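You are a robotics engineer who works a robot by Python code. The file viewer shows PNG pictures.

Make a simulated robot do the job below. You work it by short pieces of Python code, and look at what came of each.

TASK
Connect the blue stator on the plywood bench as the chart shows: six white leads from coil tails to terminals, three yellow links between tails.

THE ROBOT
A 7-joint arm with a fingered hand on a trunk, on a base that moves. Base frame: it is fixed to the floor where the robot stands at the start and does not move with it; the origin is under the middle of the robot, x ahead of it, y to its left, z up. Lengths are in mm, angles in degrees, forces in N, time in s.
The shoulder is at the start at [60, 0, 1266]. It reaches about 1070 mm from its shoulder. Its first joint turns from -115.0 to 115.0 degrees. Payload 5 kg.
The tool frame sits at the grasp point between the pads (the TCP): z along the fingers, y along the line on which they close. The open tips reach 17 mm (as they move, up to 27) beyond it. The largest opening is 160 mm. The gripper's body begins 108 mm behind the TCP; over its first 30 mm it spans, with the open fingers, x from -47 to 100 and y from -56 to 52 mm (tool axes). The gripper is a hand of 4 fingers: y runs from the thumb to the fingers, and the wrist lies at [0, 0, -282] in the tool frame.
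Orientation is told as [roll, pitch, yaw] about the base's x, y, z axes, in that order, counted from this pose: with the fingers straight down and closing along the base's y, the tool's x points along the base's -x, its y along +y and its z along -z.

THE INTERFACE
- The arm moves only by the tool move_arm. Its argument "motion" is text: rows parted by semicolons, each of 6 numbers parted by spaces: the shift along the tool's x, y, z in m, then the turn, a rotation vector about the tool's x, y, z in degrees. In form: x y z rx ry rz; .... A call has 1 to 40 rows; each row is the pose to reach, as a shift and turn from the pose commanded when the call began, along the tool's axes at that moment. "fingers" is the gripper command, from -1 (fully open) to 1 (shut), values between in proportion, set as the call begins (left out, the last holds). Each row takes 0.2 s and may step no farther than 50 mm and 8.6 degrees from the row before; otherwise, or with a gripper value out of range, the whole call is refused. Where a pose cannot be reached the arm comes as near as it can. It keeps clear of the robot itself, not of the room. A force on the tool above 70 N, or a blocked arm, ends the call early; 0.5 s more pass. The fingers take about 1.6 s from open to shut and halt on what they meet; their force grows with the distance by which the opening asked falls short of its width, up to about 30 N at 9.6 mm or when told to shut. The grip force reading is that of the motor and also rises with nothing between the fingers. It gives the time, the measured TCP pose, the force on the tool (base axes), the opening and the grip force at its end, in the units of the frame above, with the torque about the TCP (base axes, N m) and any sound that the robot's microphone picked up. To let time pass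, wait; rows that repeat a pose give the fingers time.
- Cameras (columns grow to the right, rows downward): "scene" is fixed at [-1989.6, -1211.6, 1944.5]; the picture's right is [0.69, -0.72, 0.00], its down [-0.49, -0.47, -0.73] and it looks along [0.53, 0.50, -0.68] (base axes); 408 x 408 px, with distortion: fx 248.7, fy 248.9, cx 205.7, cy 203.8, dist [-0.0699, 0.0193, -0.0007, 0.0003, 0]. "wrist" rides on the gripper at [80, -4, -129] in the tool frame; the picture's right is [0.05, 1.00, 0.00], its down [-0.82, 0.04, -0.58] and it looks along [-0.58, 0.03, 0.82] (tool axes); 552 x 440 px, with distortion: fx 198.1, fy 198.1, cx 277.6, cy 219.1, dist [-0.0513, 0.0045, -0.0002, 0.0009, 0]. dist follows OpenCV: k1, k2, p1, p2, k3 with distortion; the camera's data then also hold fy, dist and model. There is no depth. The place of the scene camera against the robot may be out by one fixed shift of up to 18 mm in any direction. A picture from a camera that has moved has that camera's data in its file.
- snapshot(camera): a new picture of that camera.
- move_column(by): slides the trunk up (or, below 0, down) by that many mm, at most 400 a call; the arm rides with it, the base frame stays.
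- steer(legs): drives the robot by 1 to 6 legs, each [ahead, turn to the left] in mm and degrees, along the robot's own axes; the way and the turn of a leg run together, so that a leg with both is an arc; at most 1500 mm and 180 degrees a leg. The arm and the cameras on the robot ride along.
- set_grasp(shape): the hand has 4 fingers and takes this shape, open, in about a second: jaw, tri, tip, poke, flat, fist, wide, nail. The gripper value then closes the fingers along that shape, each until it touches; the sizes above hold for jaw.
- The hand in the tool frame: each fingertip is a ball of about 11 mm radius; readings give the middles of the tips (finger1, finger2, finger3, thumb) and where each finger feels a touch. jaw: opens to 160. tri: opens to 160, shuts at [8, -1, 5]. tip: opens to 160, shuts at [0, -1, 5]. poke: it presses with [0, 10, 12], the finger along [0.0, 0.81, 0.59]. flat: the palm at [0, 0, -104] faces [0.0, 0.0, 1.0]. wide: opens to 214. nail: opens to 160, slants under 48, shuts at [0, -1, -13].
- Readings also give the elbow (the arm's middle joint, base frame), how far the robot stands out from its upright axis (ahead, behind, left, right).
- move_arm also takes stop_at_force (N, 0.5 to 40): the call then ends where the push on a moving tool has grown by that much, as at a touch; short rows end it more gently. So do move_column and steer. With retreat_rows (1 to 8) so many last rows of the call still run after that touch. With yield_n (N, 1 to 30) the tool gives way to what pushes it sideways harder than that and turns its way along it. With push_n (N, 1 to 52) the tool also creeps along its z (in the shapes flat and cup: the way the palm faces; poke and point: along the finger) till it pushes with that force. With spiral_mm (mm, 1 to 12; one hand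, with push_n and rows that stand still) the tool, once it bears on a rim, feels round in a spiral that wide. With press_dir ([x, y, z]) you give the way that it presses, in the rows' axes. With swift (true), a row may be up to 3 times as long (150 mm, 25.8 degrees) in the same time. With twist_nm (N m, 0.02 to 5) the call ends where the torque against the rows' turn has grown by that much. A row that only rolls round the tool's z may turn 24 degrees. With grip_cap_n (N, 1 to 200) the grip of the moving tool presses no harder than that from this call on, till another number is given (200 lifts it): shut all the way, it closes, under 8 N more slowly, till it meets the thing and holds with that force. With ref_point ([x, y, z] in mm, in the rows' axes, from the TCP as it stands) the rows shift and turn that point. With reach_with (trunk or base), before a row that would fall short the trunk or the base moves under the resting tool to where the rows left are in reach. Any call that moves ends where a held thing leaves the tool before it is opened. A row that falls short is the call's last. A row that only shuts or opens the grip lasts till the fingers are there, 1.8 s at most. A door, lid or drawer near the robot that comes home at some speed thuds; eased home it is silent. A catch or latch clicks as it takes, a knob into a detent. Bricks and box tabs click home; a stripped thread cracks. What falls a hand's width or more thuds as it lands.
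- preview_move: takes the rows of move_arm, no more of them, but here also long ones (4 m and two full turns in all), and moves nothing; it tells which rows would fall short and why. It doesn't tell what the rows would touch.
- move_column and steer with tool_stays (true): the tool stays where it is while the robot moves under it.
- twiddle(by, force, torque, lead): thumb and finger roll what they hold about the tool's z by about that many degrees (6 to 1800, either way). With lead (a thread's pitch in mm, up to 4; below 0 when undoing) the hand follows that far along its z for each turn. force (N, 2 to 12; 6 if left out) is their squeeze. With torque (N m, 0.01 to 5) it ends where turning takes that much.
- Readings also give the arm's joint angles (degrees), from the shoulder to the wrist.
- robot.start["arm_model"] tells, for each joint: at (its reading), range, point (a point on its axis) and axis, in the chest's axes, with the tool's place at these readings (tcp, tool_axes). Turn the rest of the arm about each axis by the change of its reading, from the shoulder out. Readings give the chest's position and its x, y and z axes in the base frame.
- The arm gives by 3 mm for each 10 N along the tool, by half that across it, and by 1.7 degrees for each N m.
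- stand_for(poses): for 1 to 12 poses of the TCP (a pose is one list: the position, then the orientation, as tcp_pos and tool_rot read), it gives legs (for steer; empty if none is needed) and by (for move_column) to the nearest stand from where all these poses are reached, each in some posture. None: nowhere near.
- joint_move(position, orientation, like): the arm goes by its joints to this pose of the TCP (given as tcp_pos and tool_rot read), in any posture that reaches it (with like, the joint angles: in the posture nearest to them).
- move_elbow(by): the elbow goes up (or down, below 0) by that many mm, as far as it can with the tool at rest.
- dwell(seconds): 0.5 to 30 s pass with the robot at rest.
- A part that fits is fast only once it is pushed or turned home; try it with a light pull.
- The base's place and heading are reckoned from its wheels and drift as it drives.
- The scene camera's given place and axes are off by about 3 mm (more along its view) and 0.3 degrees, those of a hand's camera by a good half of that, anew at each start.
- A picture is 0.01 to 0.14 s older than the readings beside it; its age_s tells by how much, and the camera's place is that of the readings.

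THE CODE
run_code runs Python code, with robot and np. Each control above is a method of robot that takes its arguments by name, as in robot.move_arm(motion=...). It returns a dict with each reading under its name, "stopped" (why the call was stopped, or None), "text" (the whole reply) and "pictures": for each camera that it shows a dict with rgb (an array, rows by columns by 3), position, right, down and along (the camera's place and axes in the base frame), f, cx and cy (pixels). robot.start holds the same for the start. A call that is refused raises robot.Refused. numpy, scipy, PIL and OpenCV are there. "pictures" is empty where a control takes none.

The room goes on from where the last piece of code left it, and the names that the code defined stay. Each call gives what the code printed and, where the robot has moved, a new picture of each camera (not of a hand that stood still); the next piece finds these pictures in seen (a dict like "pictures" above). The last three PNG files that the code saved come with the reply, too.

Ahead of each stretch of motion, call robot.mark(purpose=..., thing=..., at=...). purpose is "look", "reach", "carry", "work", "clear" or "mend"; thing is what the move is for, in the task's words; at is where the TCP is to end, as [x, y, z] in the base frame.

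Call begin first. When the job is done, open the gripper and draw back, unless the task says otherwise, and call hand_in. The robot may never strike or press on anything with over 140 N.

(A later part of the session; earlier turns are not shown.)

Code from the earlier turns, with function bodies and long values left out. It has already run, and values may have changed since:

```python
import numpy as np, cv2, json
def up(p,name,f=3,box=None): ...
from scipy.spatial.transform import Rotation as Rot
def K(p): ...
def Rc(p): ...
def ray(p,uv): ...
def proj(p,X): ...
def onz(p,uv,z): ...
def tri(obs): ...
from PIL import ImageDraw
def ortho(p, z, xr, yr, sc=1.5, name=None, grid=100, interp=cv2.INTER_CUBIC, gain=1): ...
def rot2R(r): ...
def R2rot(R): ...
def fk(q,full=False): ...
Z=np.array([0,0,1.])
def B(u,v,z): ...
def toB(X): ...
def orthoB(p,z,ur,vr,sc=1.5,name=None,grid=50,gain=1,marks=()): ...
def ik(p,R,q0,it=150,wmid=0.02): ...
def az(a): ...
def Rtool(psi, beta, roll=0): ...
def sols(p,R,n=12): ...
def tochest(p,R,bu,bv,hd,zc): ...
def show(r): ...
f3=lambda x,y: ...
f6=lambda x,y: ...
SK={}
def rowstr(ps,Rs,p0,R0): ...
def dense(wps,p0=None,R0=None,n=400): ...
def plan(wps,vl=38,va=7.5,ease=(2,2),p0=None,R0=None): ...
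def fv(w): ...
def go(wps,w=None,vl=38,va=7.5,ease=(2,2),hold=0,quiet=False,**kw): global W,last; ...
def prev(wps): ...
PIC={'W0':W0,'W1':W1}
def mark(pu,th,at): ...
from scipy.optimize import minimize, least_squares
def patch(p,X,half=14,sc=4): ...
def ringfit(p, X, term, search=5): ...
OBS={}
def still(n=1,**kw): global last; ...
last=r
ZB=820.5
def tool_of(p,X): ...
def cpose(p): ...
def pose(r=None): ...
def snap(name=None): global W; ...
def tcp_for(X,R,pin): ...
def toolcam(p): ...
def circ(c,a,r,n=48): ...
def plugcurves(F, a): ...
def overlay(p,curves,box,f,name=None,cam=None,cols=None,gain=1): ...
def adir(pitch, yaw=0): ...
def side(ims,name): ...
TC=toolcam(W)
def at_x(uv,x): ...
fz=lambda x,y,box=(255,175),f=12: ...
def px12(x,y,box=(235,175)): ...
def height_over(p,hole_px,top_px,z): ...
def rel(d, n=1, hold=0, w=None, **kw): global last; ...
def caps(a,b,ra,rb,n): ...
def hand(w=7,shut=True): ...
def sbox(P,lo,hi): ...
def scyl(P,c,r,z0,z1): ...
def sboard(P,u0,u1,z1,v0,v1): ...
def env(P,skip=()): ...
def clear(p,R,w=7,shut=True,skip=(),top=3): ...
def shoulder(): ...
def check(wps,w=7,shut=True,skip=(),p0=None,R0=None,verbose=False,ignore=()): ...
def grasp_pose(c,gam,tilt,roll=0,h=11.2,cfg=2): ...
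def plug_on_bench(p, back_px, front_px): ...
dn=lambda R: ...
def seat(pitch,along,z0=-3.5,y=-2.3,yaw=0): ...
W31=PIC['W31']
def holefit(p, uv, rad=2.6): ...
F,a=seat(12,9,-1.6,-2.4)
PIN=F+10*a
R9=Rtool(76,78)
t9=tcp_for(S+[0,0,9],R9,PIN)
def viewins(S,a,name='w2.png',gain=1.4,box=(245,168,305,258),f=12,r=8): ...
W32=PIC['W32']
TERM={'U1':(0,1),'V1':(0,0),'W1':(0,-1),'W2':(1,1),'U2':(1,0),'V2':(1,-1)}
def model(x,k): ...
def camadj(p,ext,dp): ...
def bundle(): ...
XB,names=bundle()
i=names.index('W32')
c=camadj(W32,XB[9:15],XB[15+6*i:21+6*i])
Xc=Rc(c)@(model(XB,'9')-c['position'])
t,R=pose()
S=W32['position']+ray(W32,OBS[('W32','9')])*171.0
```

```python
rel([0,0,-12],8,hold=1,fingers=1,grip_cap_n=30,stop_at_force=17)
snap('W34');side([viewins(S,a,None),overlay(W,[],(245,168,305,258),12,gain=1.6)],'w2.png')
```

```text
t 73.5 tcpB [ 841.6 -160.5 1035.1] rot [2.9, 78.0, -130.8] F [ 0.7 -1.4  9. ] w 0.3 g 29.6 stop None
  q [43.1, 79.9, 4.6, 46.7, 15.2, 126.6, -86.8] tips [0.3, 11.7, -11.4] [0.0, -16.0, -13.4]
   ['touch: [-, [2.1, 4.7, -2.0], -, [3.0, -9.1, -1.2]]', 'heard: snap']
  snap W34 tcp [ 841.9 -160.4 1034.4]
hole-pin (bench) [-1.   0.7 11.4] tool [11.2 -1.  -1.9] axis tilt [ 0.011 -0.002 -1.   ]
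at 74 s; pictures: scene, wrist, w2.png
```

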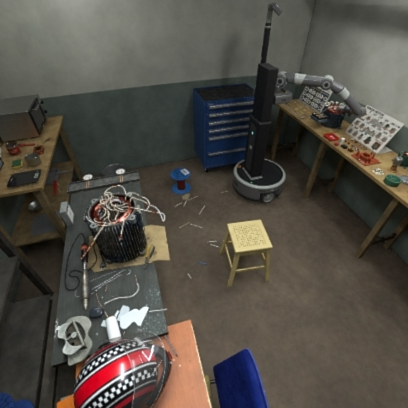

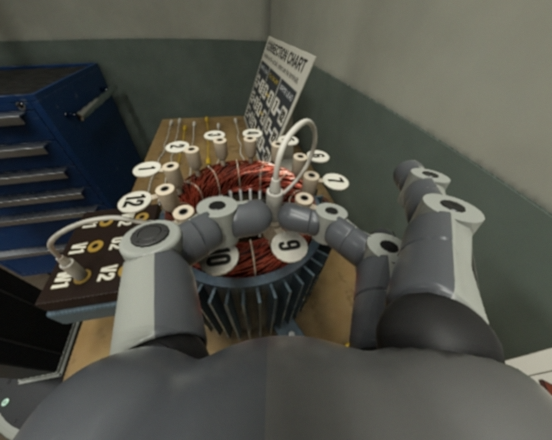

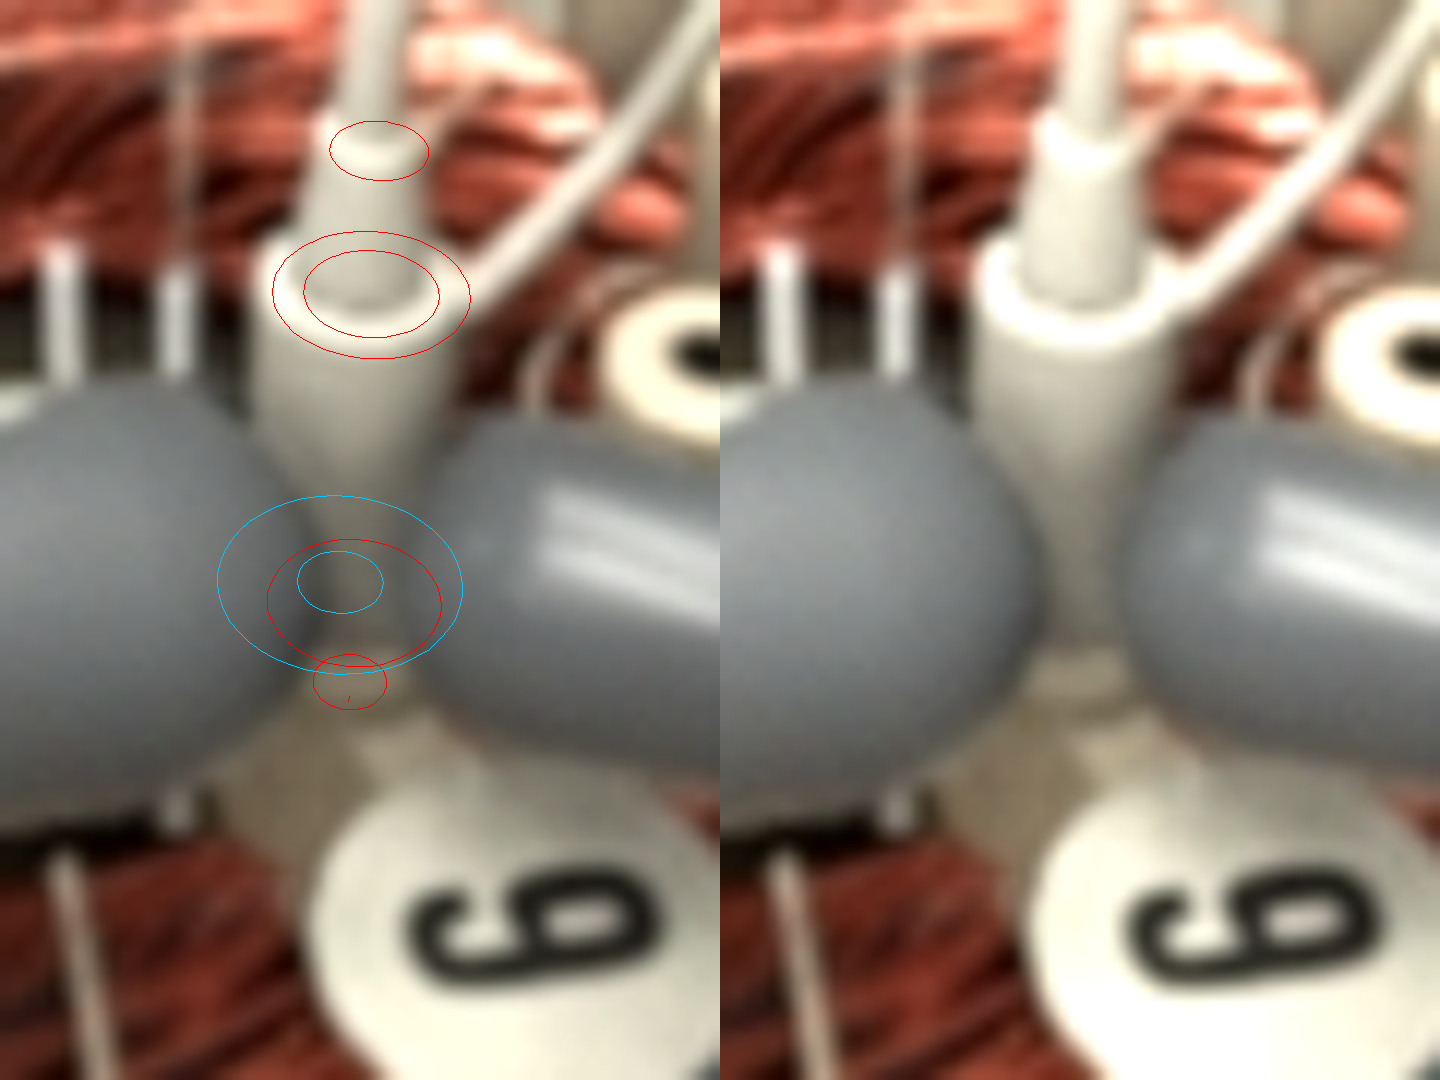

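```python
rel([0,0,6],2,hold=2)
snap('W35');i1=overlay(W,[],(245,168,305,258),12,gain=1.6)
Fz=last['mean force'][2];print(Fz)
if Fz<-2:
    t,R=pose();mark('clear','white lead',t+R@[20,0,-35])
    still(1,fingers=fv(21))
    snap('W36');side([i1,overlay(W,[],(245,168,305,258),12,gain=1.6)],'w2.png')
```

```text
t 74.8 tcpB [ 841.8 -160.7 1035.2] rot [1.7, 77.8, -131.6] F [-0.2 -0.2 -3.3] w 0.0 g 28.1 stop None
  q [43.1, 79.7, 4.6, 46.8, 15.0, 126.5, -86.7] tips [0.3, 11.7, -11.4] [0.0, -16.0, -13.4]
   ['mean force: [-0.26, -0.25, -2.46]', 'touch: [-, [2.2, 4.2, -0.9], -, [3.4, -7.5, -1.4]]']
  snap W35 tcp [ 841.9 -160.2 1034.7]
-2.46
t 76.4 tcpB [ 841.6 -160.  1035.8] rot [2.0, 77.8, -131.4] F [ 0.4 -0.3 -1.2] w 21.0 g 0.0 stop None
  q [43.1, 79.7, 4.6, 46.8, 15.0, 126.6, -86.7] tips [0.1, 20.5, -11.5] [-0.7, -23.0, -14.1]
   []
  snap W36 tcp [ 840.6 -159.9 1035.3]
at 76 s; pictures: scene, wrist, w2.png
```

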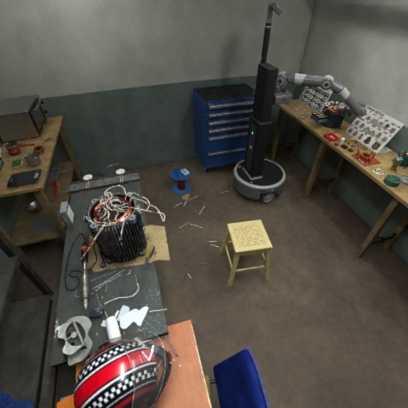

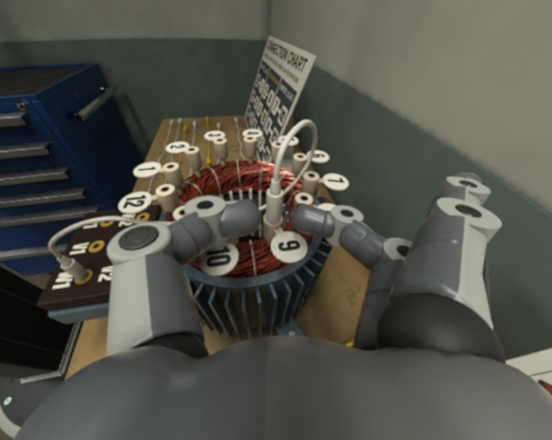

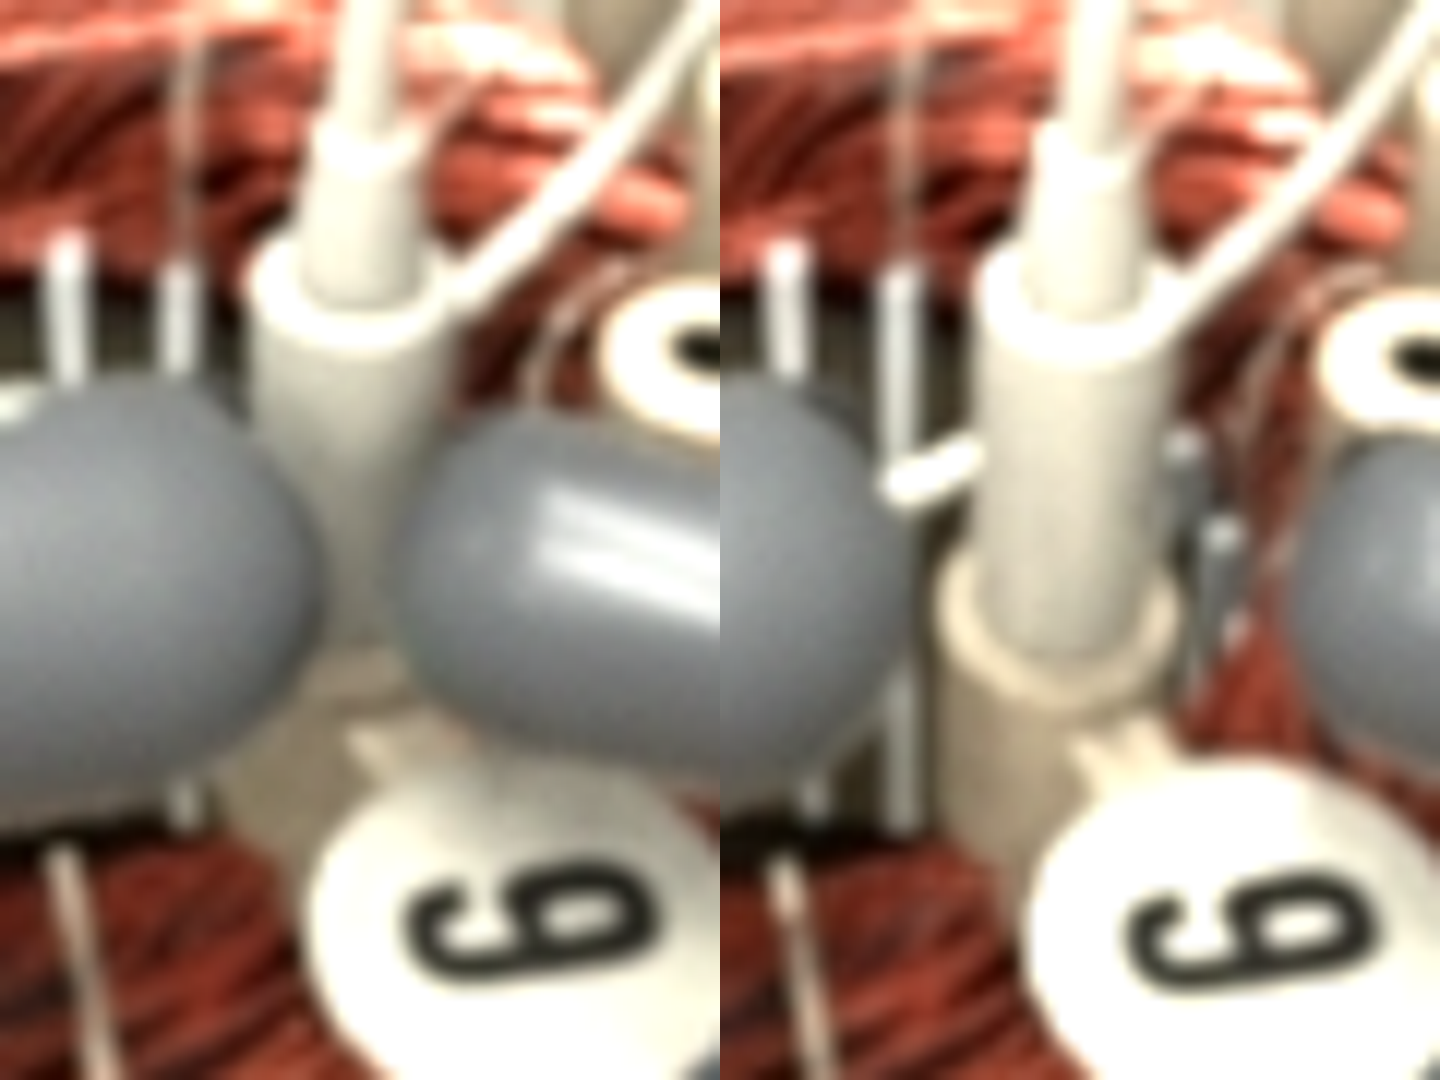

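```python
PLUGGED={'W1','9'}
for k in [str(i) for i in range(1,13)]: SK[k]=model(XB,k)+B(-1.5,0.3,1.8)
for k in TERM: SK[k]=model(XB,k)+B(-1.5,0.3,1.8)
TB=np.array([toB(SK[str(i)]) for i in range(1,13)]);CEN=TB.mean(0)
print({k:toB(v).round(1).tolist() for k,v in SK.items()})
def env(P,skip=()):
    E={'bench':sbox(P,(567,-2000,780),(1050,635,820.5)),'wall':1050-P[:,0],'board':sbox(P,(602,-154,920),(703,-29,940.5)),'box':sbox(P,(598,-158,875),(720,-25,922)),
       'stator':scyl(P,CEN,105,820,971),'coil':scyl(P,CEN,86,900,995),'chart':sboard(P,895,986,1089,172,592),'poster':sboard(P,854,962,1105,-720,-287),'tray':sbox(P,(578,-395,820),(682,-289,855)),'cyl':scyl(P,(648,-470),16,820,905)}
    E['tails']=np.min([scyl(P,t,8.5,990,t[2]) for t in TB],0)
    E['tags']=np.min([scyl(P,CEN+(t-CEN)*96/71.4,14,1018.5,1021) for t in TB],0)
    for k in PLUGGED:
        if k in skip: continue
        c=toB(SK[k]);E['plug'+k]=np.minimum(scyl(P,c,5.7,c[2],c[2]+27),scyl(P,c,3.8,c[2],c[2]+38))
    return E
def scan(k,plugged,pitch,z0,along,phis=range(-180,180,10),w=5,minc=-3):
    global PLUGGED
    old=PLUGGED;PLUGGED=set(plugged);F_,a_=seat(pitch,along,z0);o=[]
    for ph in phis:
        R=Rtool(ph,90-pitch);p=SK[k]-R@F_
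        c=min([clear(p+[0,0,dz],R,w,True,top=1)[0] for dz in (0,12)]);wd=np.linalg.norm(p-282*R[:,2]-shoulder())
        if c[0]>minc: o.append('%d:%.0f %s-%s%s'%(ph,c[0],c[1],c[2],'' if 325<wd<775 else '(wd%d)'%wd))
    PLUGGED=old;print(k,'pitch',pitch,' | '.join(o))
scan('U2',['W1','9'],0,-3,17);scan('U2',['W1','9'],10,-3,17)
scan('V2',['W1','9'],5,-3,17);scan('V2',['W1','9','U2'],5,-3,17)
scan('W2',['W1','9','U2','V2'],5,-3,17)
scan('V1',['W1','9','U2','V2','W2'],5,-3,17)
scan('U1',['W1','9','U2','V2','W2','V1'],5,-3,17)
scan('7',['9'],5,-3,17);scan('7',['9'],12,-3,18);scan('5',['9','7'],5,-3,17);scan('5',['9','7','3'],5,-3,17)
odd=['1','3','5','7','9','11']
for k in ['3','1','11','2','12','10','4','8','6']: scan(k,[x for x in odd if x!=k],5,-3,17,range(-180,180,5))
```

```text
{'W1': [640.5, -130.1, 941.3], 'V1': [640.7, -90.1, 941.3], 'U1': [640.9, -50.1, 941.3], 'V2': [685.4, -130.3, 941.3], 'U2': [685.6, -90.3, 941.3], 'W2': [685.8, -50.3, 941.3], '1': [751.3, -72.2, 1027.2], '2': [769.9, -40.3, 1027.2], '3': [802.0, -22.0, 1027.2], '4': [838.9, -22.2, 1027.2], '5': [870.8, -40.8, 1027.2], '6': [889.2, -72.9, 1027.2], '7': [889.0, -109.9, 1027.2], '8': [870.3, -141.8, 1027.2], '9': [838.2, -160.1, 1027.2], '10': [801.3, -159.9, 1027.2], '11': [769.4, -141.2, 1027.2], '12': [751.1, -109.1, 1027.2]}
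U2 pitch 0 20:-2 palm-box
U2 pitch 10 20:4 f3-board | 30:2 palm-board
V2 pitch 5 -20:-0 palm-board | -10:6 thumb-board | 0:6 thumb-board | 10:6 thumb-board | 20:6 thumb-board | 30:5 thumb-plugW1 | 40:-3 thumb-plugW1
V2 pitch 5 0:-1 thumb-plugU2 | 10:6 thumb-plugU2 | 20:6 thumb-board | 30:5 thumb-plugW1 | 40:-3 thumb-plugW1
W2 pitch 5 -80:-0 f3-board
V1 pitch 5 -60:2 thumb-plugW2 | -50:6 thumb-board | -40:6 thumb-board | -30:6 thumb-board | -20:6 thumb-board | -10:6 f2-plugW1 | 0:-1 f2-plugW1
U1 pitch 5 -90:0 thumb-plugW2 | -80:6 thumb-board | -70:7 thumb-board | -60:7 thumb-board | -50:7 thumb-board | -40:7 thumb-board
7 pitch 5 70:1 palm-tags
7 pitch 12 -80:-2 f3-tails | 40:-1 palm-tails | 50:2 palm-tags | 60:2 palm-tags | 70:4 thumb-plug9
5 pitch 5 
5 pitch 5 
3 pitch 5 -115:6 thumb-tails | -110:6 thumb-tails | -105:6 thumb-tails | -100:6 thumb-tails | -95:6 thumb-tails | -90:7 thumb-tails | -85:8 f2-tails | -80:8 f3-tags | -75:1 f3-tags
1 pitch 5 -110:1 palm-tags | -105:-0 thumb-plug3 | -65:2 thumb-plug3 | -60:6 thumb-tails | -55:6 thumb-tails | -50:6 thumb-tails | -45:6 thumb-tails | -40:6 thumb-tails | -35:6 thumb-tails | -30:7 thumb-tails | -25:8 f2-tails | -20:8 f3-tags | -15:1 f3-tags
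11 pitch 5 -50:1 palm-tags | -45:-0 thumb-plug1 | -5:2 thumb-plug1 | 0:6 thumb-tails | 5:6 thumb-tails | 10:6 thumb-tails | 15:6 thumb-tails | 20:6 thumb-tails | 25:6 thumb-tails | 30:7 thumb-tails | 35:8 f2-tails | 40:8 f3-tags | 45:1 f3-tags
2 pitch 5 -120:1 thumb-plug3 | -115:-1 thumb-plug3 | -60:-2 thumb-plug3 | -55:2 thumb-plug3 | -50:5 thumb-plug3 | -45:1 f3-tags
12 pitch 5 -70:1 thumb-plug3 | -65:2 thumb-plug3 | -60:1 thumb-plug1 | -55:-1 thumb-plug1 | 0:-2 thumb-plug1 | 5:2 thumb-plug1 | 10:5 thumb-plug1 | 15:1 f3-tags
10 pitch 5 -10:1 thumb-plug1 | -5:2 thumb-plug1 | 0:1 thumb-plug11 | 5:-1 thumb-plug11 | 60:-2 thumb-plug11 | 65:2 thumb-plug11 | 70:5 thumb-plug11 | 75:1 f3-tags
4 pitch 5 -105:1 f3-tags
8 pitch 5 50:1 thumb-plug11 | 55:2 thumb-plug11 | 60:1 thumb-plug9 | 65:-1 thumb-plug9
6 pitch 5
at 76 s; pictures: none, as the robot has not moved
```

```python
t,R=pose()
pg,Rg=grasp_pose((613,115),-90,20,7,h=13)
wp=[(t+R@[10,0,-28],R),(B(800,-195,1130),Rtool(78,58)),(B(720,-90,1190),Rtool(84,30)),(B(640,70,1090),Rtool(90,0,4)),(pg+[0,0,70],Rg)]
check(wp+[(pg,Rg)],21,False);prev(wp+[(pg,Rg)])
mark('reach','white lead',pg)
go(wp[:3],vl=35)
snap('W37');up(W,'w.png',3)
```

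```text
n 52 wrist dist 390 755 min at 39 [(-0.3, 'thumb', 'bench', 51), (9.5, 'thumb', 'tails', 0), (11.3, 'thumb', 'tags', 0), (16.4, 'f2', 'plug9', 0), (32.4, 'f3', 'poster', 1)]
every row is in reach
fingertips at the last pose, as now bent (base frame): [[711.0, -237.0, 840.0], [609.0, -212.0, 838.0], [681.0, -285.0, 861.0], [571.0, -190.0, 834.0]]
t 79.1 tcpB [ 720.7  -89.7 1191.7] rot [-0.3, 29.8, -125.7] F [-0.6 -0.1  0.8] w 21.0 g 0.1 stop None
  q [21.1, 25.2, -11.8, 95.4, 5.5, 91.3, -65.1] tips [0.1, 20.5, -11.5] [-0.7, -23.0, -14.1]
  rows 11 err [0.7 0.3 1.7] [-0.01  0.33 -0.05]
   ["joints allow a turn about the tool's z of: [310.0, -160.0]"]
  snap W37 tcp [ 719.8  -90.2 1191.1]
at 79 s; pictures: scene, wrist, w.png
```

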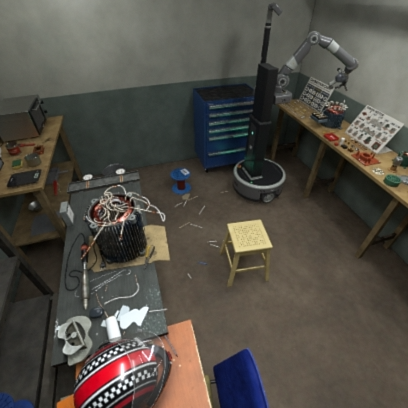

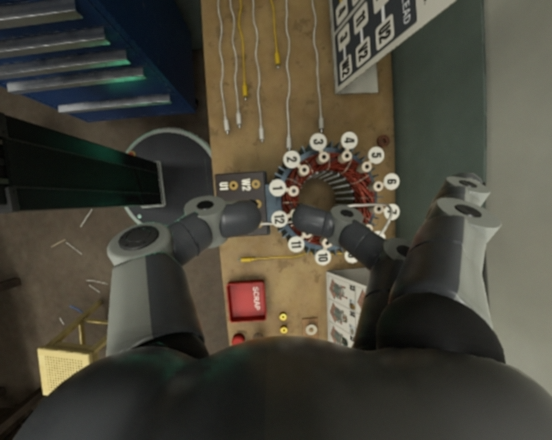

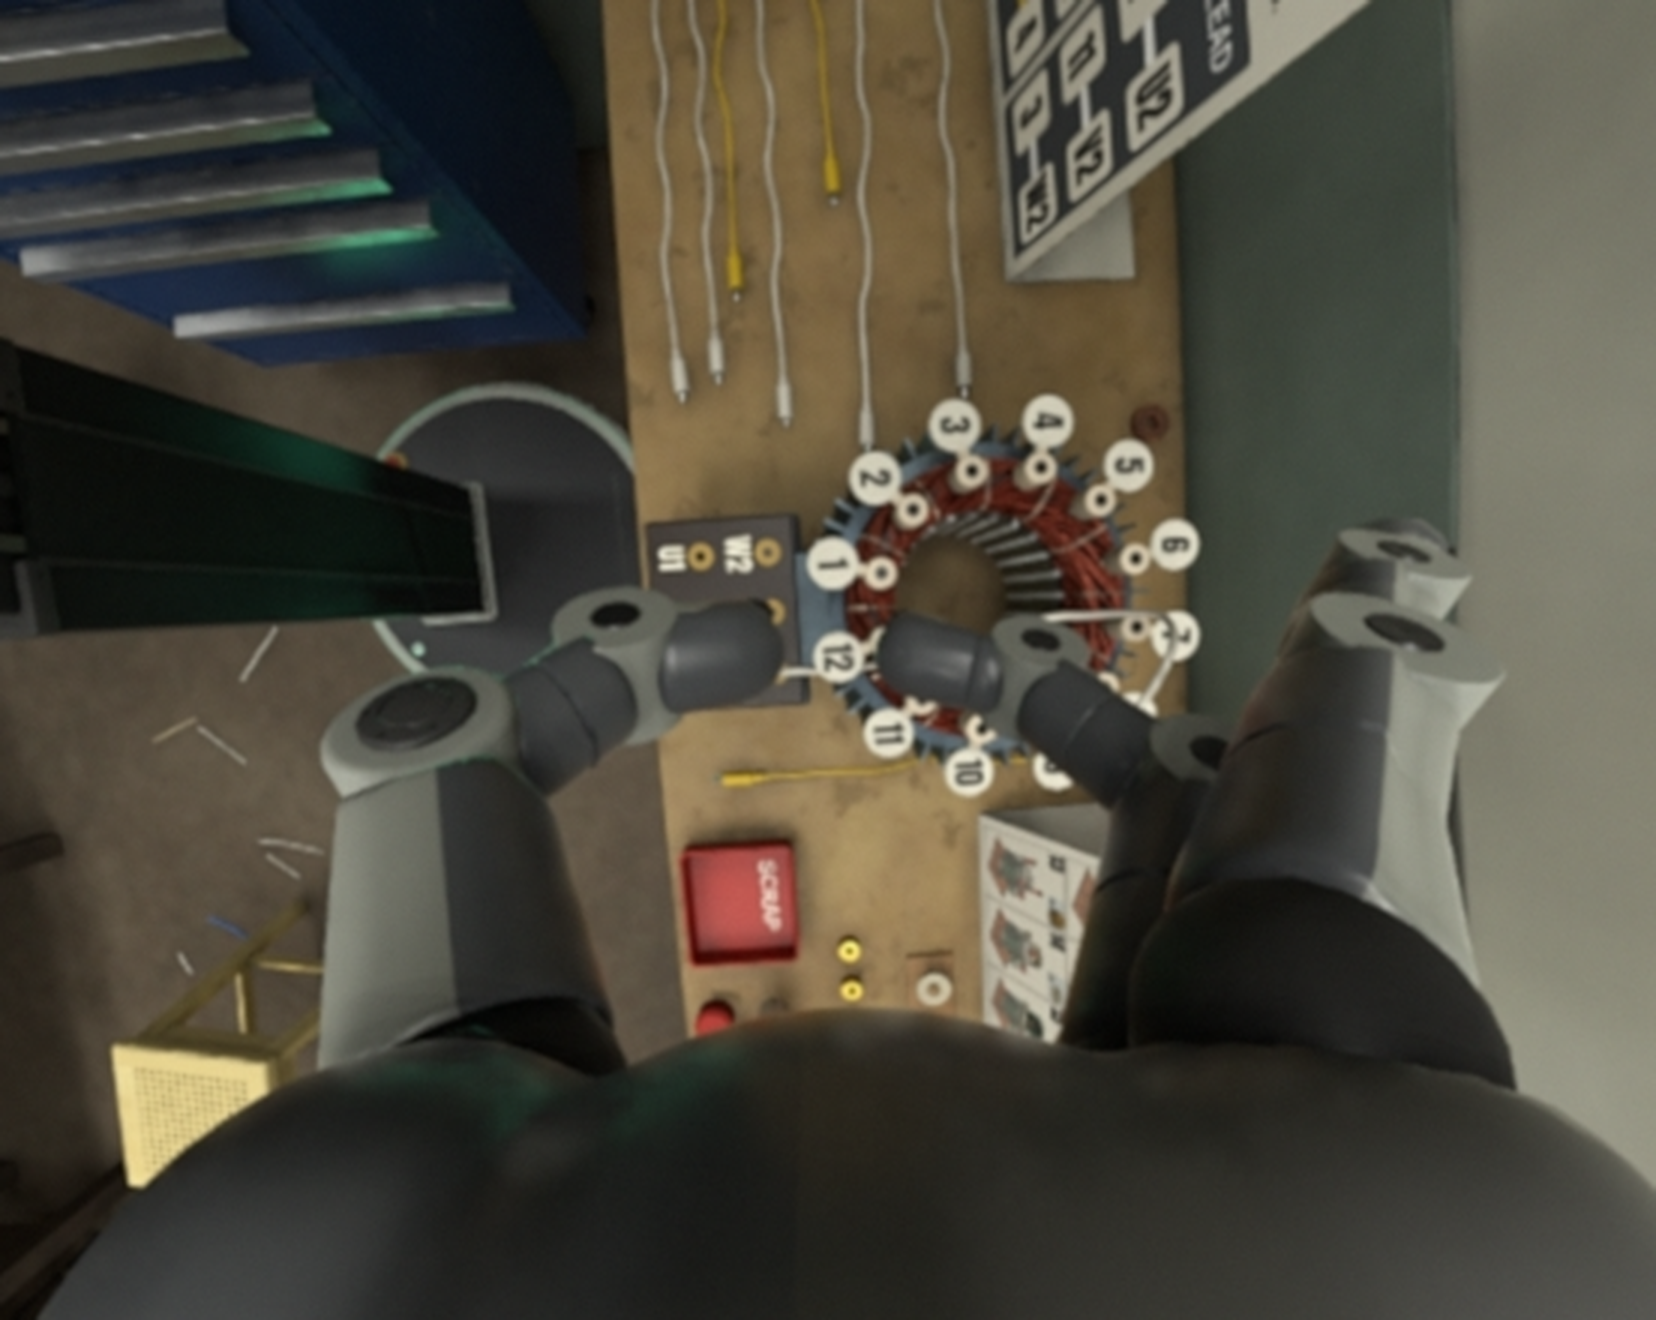

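```python
up(W,'w2.png',7,(205,125,415,275))
up(PIC['W36'],'w3.png',5,(30,100,370,320))
orthoB(W,826.2,(560,900),(0,300),4,'o1.png',grid=20,gain=1.2)
```

```text
at 79 s; pictures: w2.png, w3.png, o1.png
```

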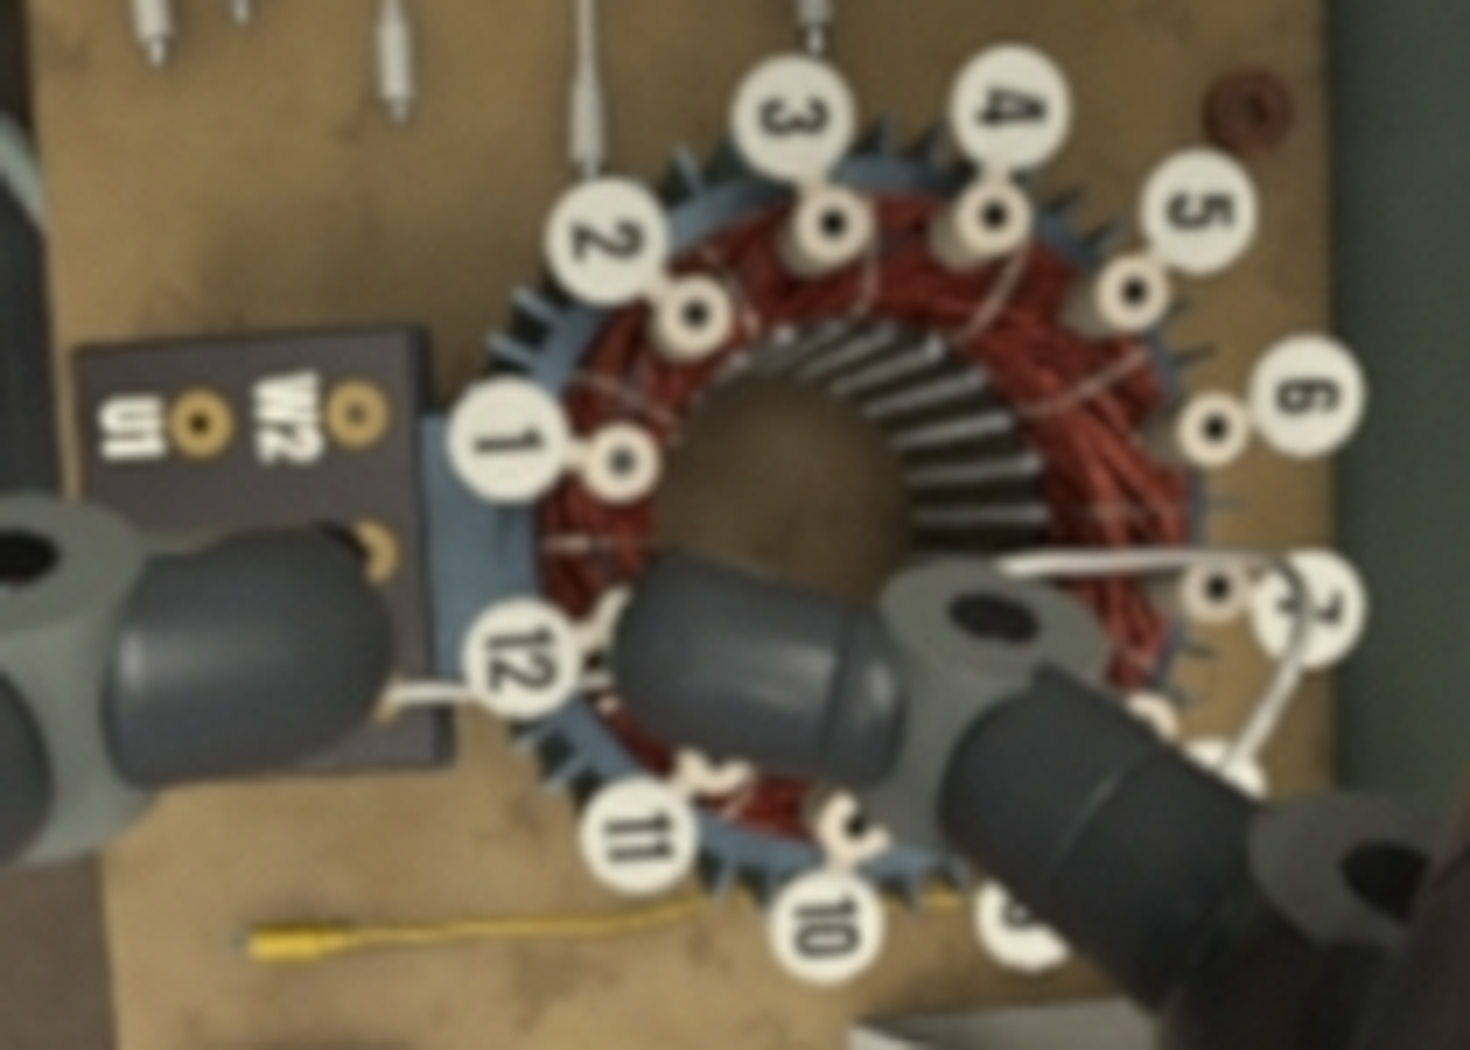

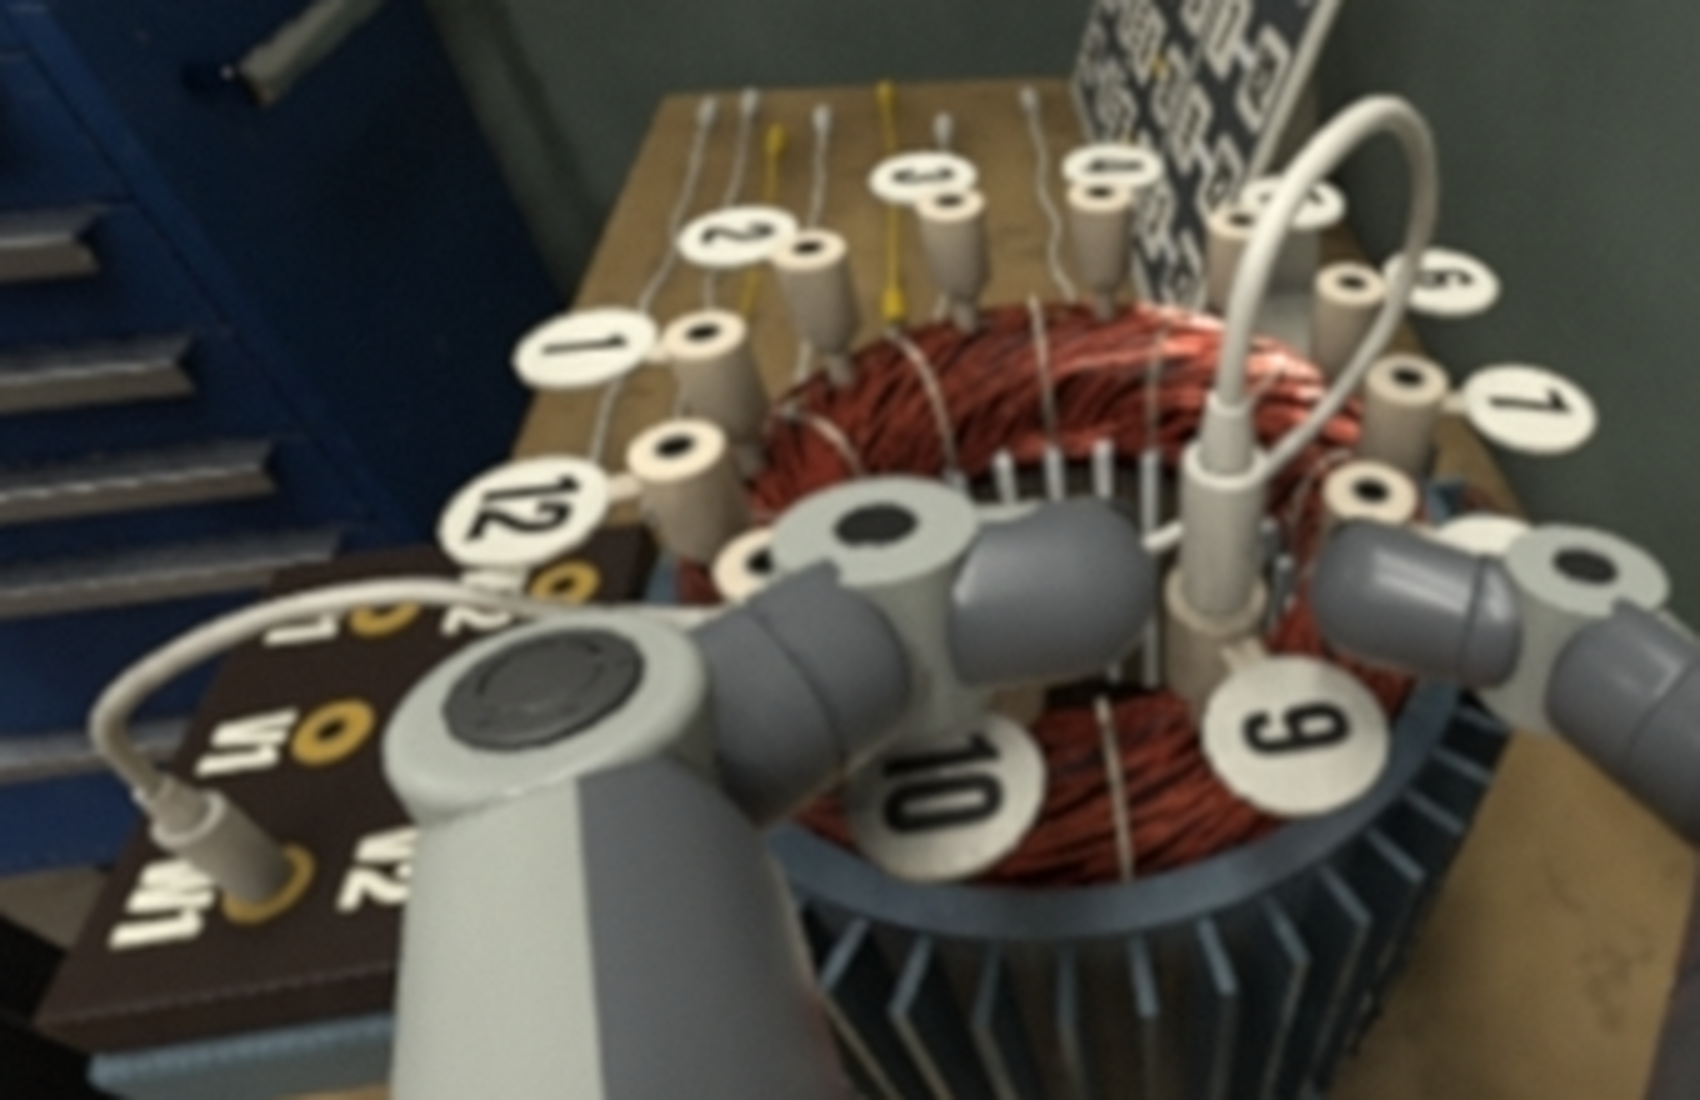

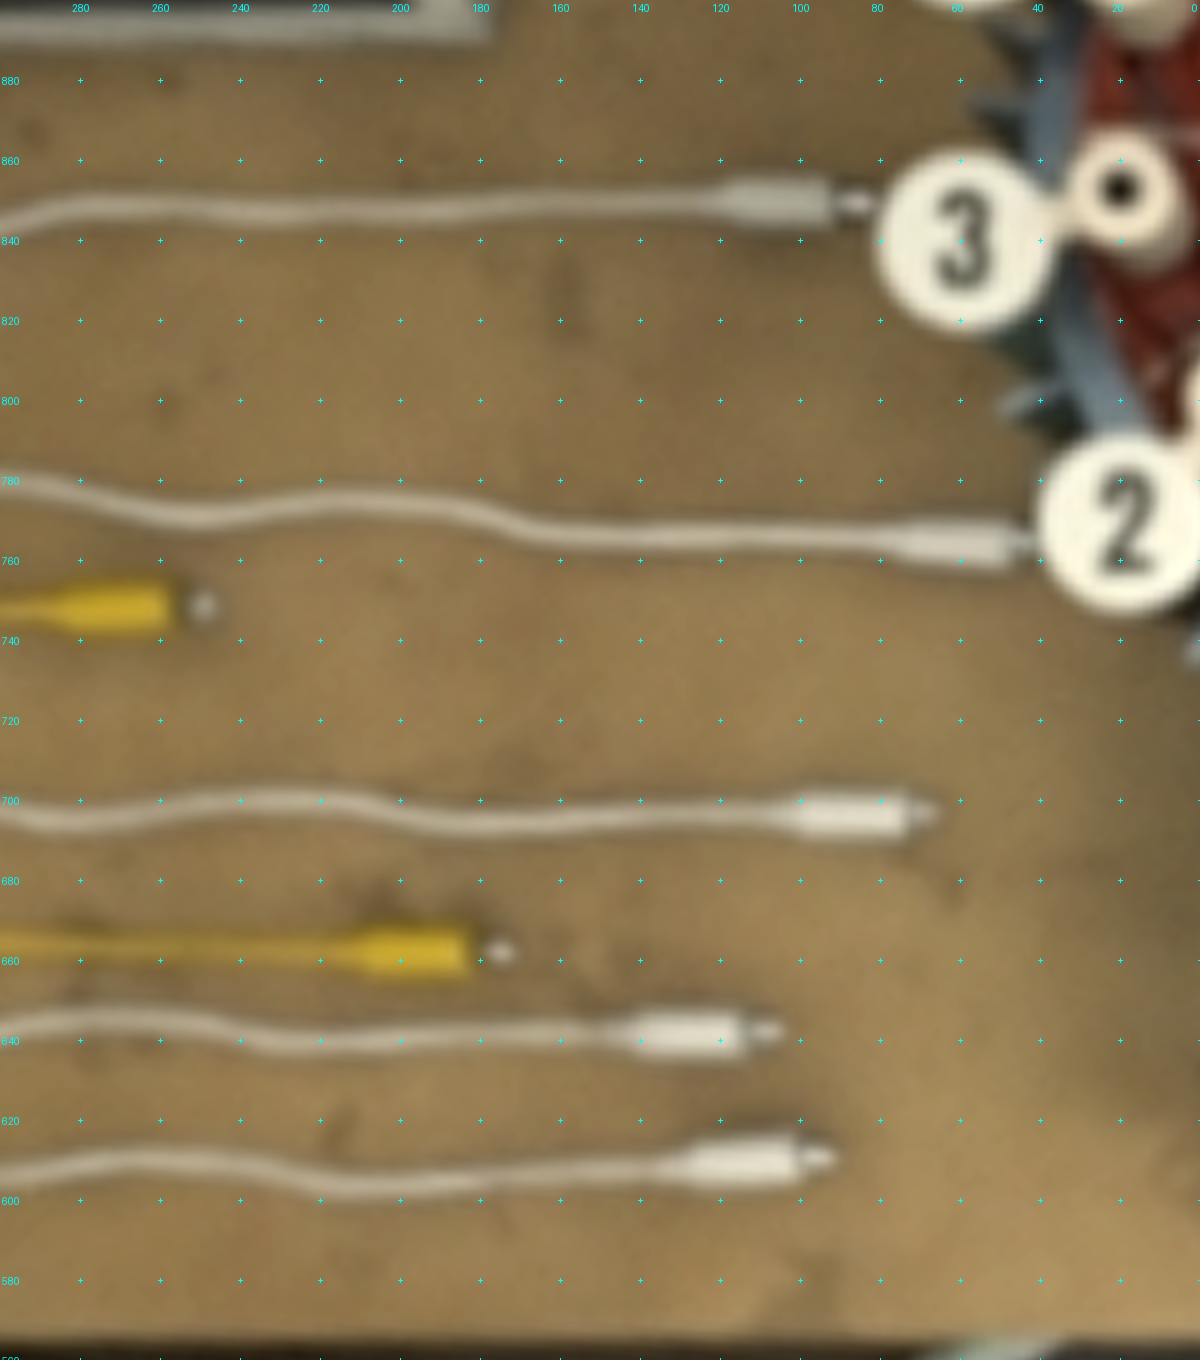

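```python
go([(B(640,70,1070),Rtool(90,0,4)),(pg+[0,0,45],Rg)],vl=35,ease=(1,2),w=19)
snap('W38')
def benchview(c,name='o1.png',half=45,marks=(),curves=(),gain=1.4):
    im=orthoB(W,ZB+5.7,(c[0]-half,c[0]+half),(c[1]-half,c[1]+half),10,None,grid=10,gain=gain,marks=marks)
    d=ImageDraw.Draw(im)
    for cu in curves:
        o=W['position'];Q=toB(o+(cu-o)*((ZB+5.7-o[2])/(cu[:,2]-o[2]))[:,None])
        d.line([((c[1]+half-q[1])*10,(c[0]+half-q[0])*10) for q in Q],fill=(255,0,0))
    if name: im.save(name)
    return im
def plugB(fu,fv_,gam): return plugcurves(B(fu,fv_,ZB+5.7),az(gam))
benchview((622,115),curves=plugB(614,99,-88))
```

```text
t 82.2 tcpB [613.9 112.9 868.4] rot [7.3, -19.8, -121.8] F [ 0.7 -0.4  0. ] w 19.3 g 0.1 stop None
  q [-46.3, 48.1, -24.0, 127.0, -17.6, 14.1, 41.2] tips [0.6, 19.5, -12.0] [-0.1, -23.1, -12.6]
  rows 14 err [-2.4  2.4  1.8] [0.11 0.09 0.19]
   ["joints allow a turn about the tool's z of: [220.0, -250.0]"]
  snap W38 tcp [614.5 112.7 867.4]
at 82 s; pictures: scene, wrist, o1.png
```

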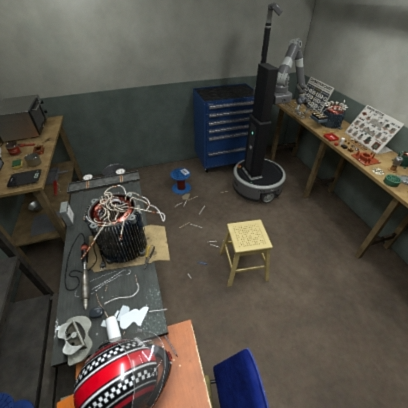

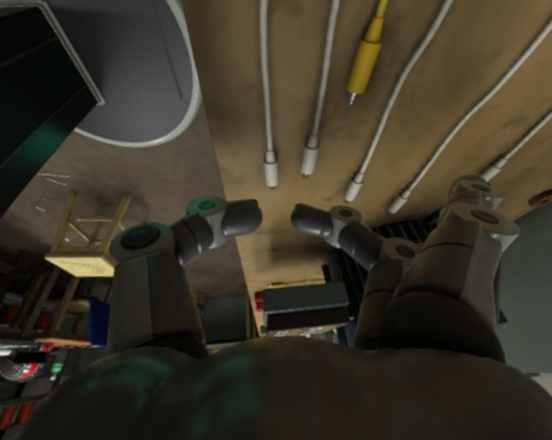

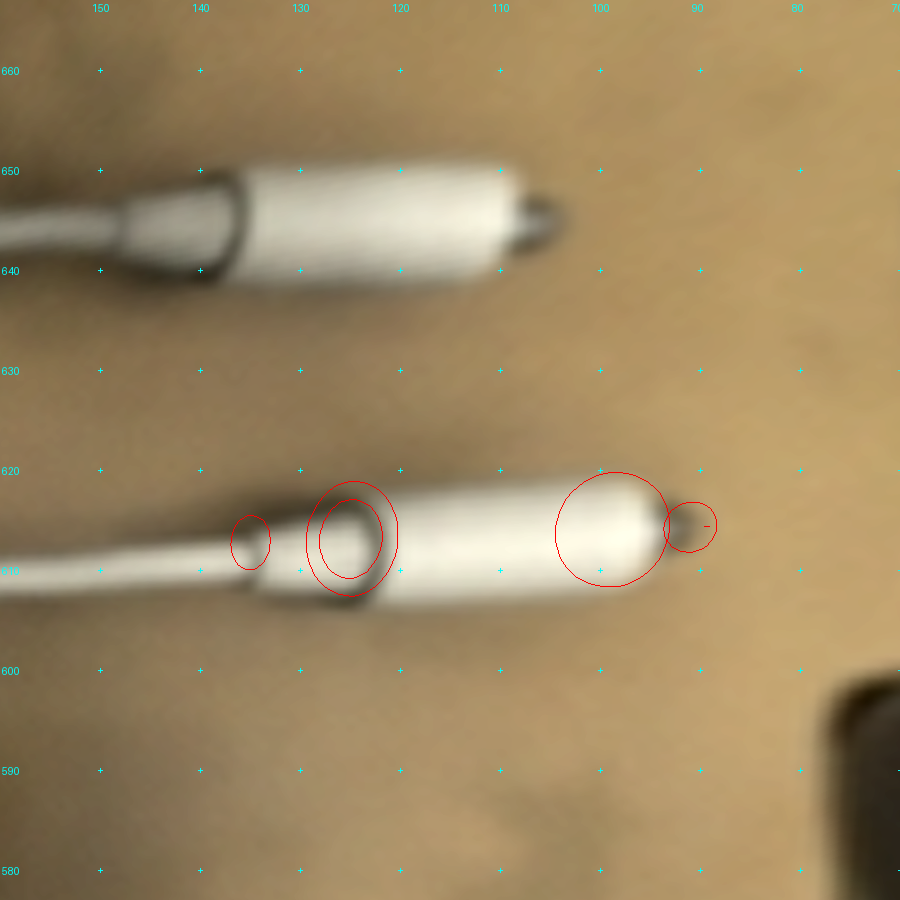

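```python
def pick_pose(fu,fv_,gam,tilt,roll,along=16,cfg=2):
    R=Rtool(gam+180,-tilt,roll) if cfg==2 else Rtool(gam,tilt,roll)
    c=B(fu,fv_,ZB)-az(gam)*along
    p=c-R@np.array([0,-1.5,-3.0])
    low=min((R@np.array(q))[2] for q in [(6,13,-1.8),(-6,13,-1.8),(7.5,-13.5,-2.1),(-7.5,-13.5,-2.1)])
    p[2]=ZB+0.8-low
    return p,R
def descend(pg,Rg,w=None):
    t,R=pose()
    if t[2]-pg[2]>16: go([(pg+[0,0,9],Rg)],vl=20,ease=(1,1),w=w,quiet=True)
    go([(pg+[0,0,-6],Rg)],vl=4,ease=(0,0),stop_at_force=4)
    print('  expected z',pg[2].round(1),'torque',last['torque'],last['fingertips'])
pg,Rg=pick_pose(613.7,100.3,-87,20,8,15.5);print(toB(pg),clear(pg,Rg,19,False))
descend(pg,Rg)
snap('W39');overlay(W,[],(215,160,345,260),10,'w2.png',gain=2)
```

```text
[614.81766106 114.85237696 823.76487411] [(1.6, 'thumb', 'bench'), (90.9, 'f3', 'stator'), (112.0, 'f3', 'box')]
   ["joints allow a turn about the tool's z of: [220.0, -260.0]"]
t 84.6 tcpB [615.4 113.7 824.3] rot [8.7, -19.8, -119.5] F [-0.8  0.   1.9] w 19.4 g 0.0 stop stopped in row 5: the force on the tool changed by as much as was asked; the commanded pose now lies on the row's line, as far along as the tool got
  q [-48.3, 55.6, -24.5, 125.6, -15.2, 6.0, 44.6] tips [0.6, 19.5, -12.0] [-0.4, -22.3, -13.9]
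  rows 5 err [ 0.6 -1.2  6.5] [-0.09 -0.16 -0.03]
   ['touch: [-, -, -, [8.6, -24.0, -2.2]]', "joints allow a turn about the tool's z of: [220.0, -270.0]", "stopped in row 5: the force on the tool changed by as much as was asked; the commanded pose now lies on the row's line, as far along as the tool got"]
  expected z 823.8 torque [0.08, -0.01, 0.01] [[30.3, 125.2, -15.1], [0.6, 19.5, -12.0], [-30.8, 125.2, -14.6], [-0.4, -22.3, -13.9]]
  snap W39 tcp [615.1 115.5 824.9]
at 85 s; pictures: scene, wrist, w2.png
```

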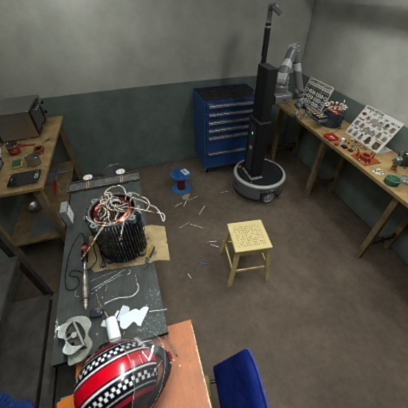

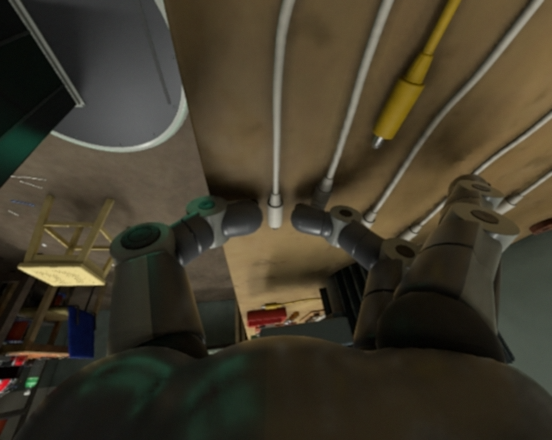

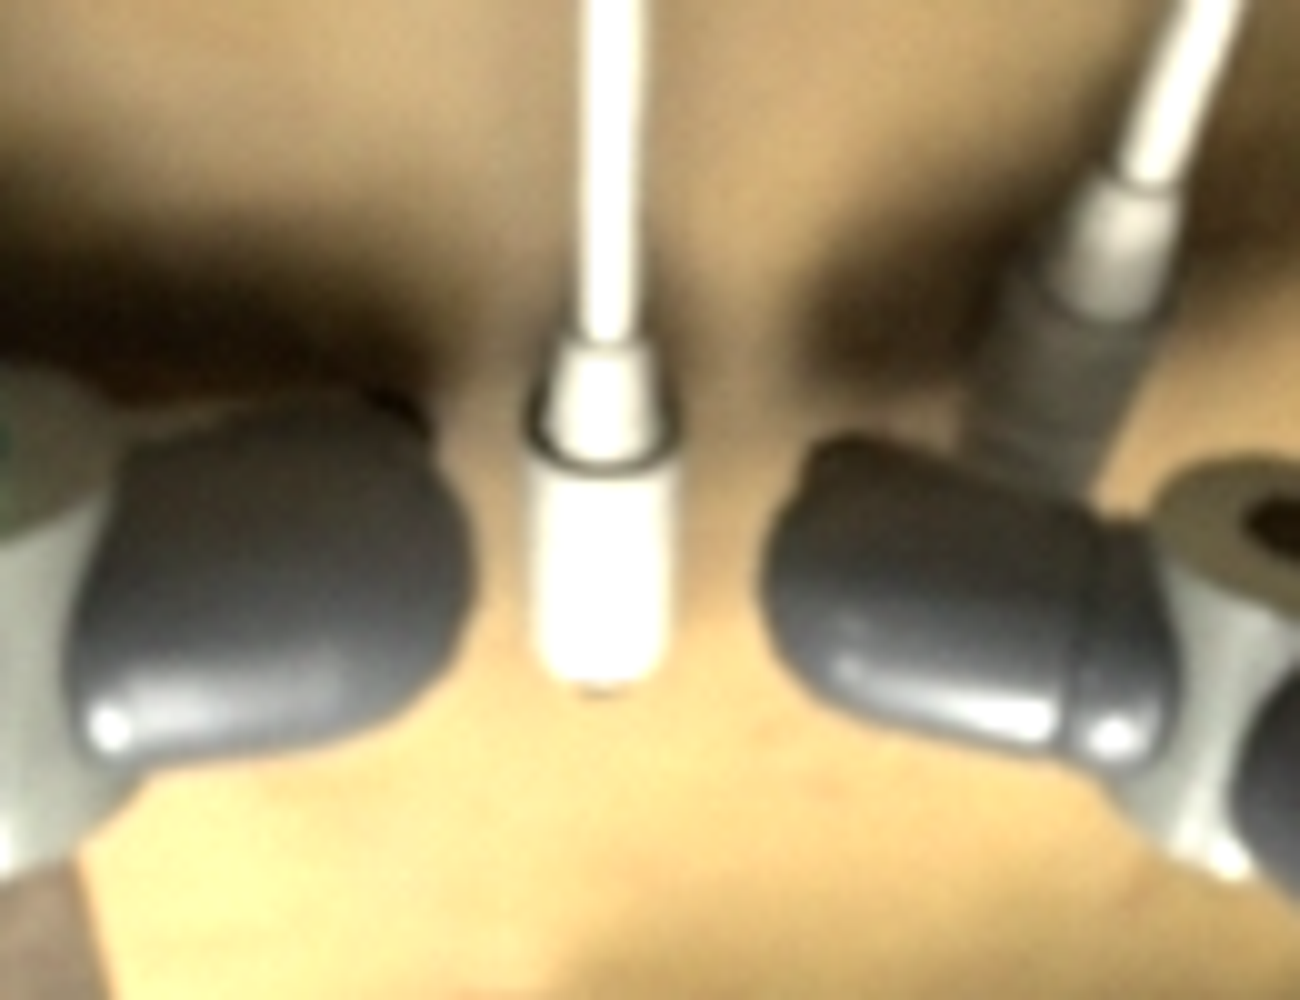

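```python
t,R=pose()
still(3,fingers=1,push_n=4,press_dir=dn(R),grip_cap_n=7);print(last['fingertips'])
snap('W40');i1=overlay(W,[],(245,175,305,245),12,gain=1.6)
if last['width']>1.5:
    mark('carry','white lead',SK['U2']+[0,0,30])
    t,R=pose();go([(t+[0,0,16],R),(t+B(0,-8,40),R)],vl=12,ease=(1,0))
    snap('W41');side([i1,overlay(W,[],(245,175,305,245),12,gain=1.6)],'w2.png')
```

```text
t 87.0 tcpB [616.2 114.5 823.7] rot [9.2, -19.7, -119.8] F [ 0.6 -0.4  5.1] w 4.3 g 7.9 stop None
  q [-48.6, 55.9, -24.7, 125.5, -14.9, 5.6, 45.1] tips [0.7, 11.0, -12.0] [0.2, -16.2, -14.0]
   ['touch: [[33.4, 100.3, 8.3], [-1.4, 4.0, -2.5], -, [0.0, -7.4, -3.9]]']
[[29.9, 102.4, 0.0], [0.7, 11.0, -12.0], [-30.3, 94.6, 5.1], [0.2, -16.2, -14.0]]
  snap W40 tcp [617.2 115.9 824. ]
t 88.4 tcpB [614.2 105.9 862.1] rot [8.3, -19.9, -119.3] F [ 0.1 -0.3 -0.6] w 4.2 g 7.1 stop None
  q [-48.1, 49.4, -25.7, 128.3, -17.2, 9.8, 41.6] tips [0.7, 11.0, -12.0] [0.2, -16.2, -14.0]
  rows 4 err [-3.  -2.  -1.9] [0.11 0.94 0.2 ]
   ['touch: [-, [-1.0, 4.1, -2.2], -, [-0.3, -6.7, -2.2]]', "joints allow a turn about the tool's z of: [220.0, -260.0]"]
  snap W41 tcp [614.5 107.7 860.7]
at 88 s; pictures: scene, wrist, w2.png
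```

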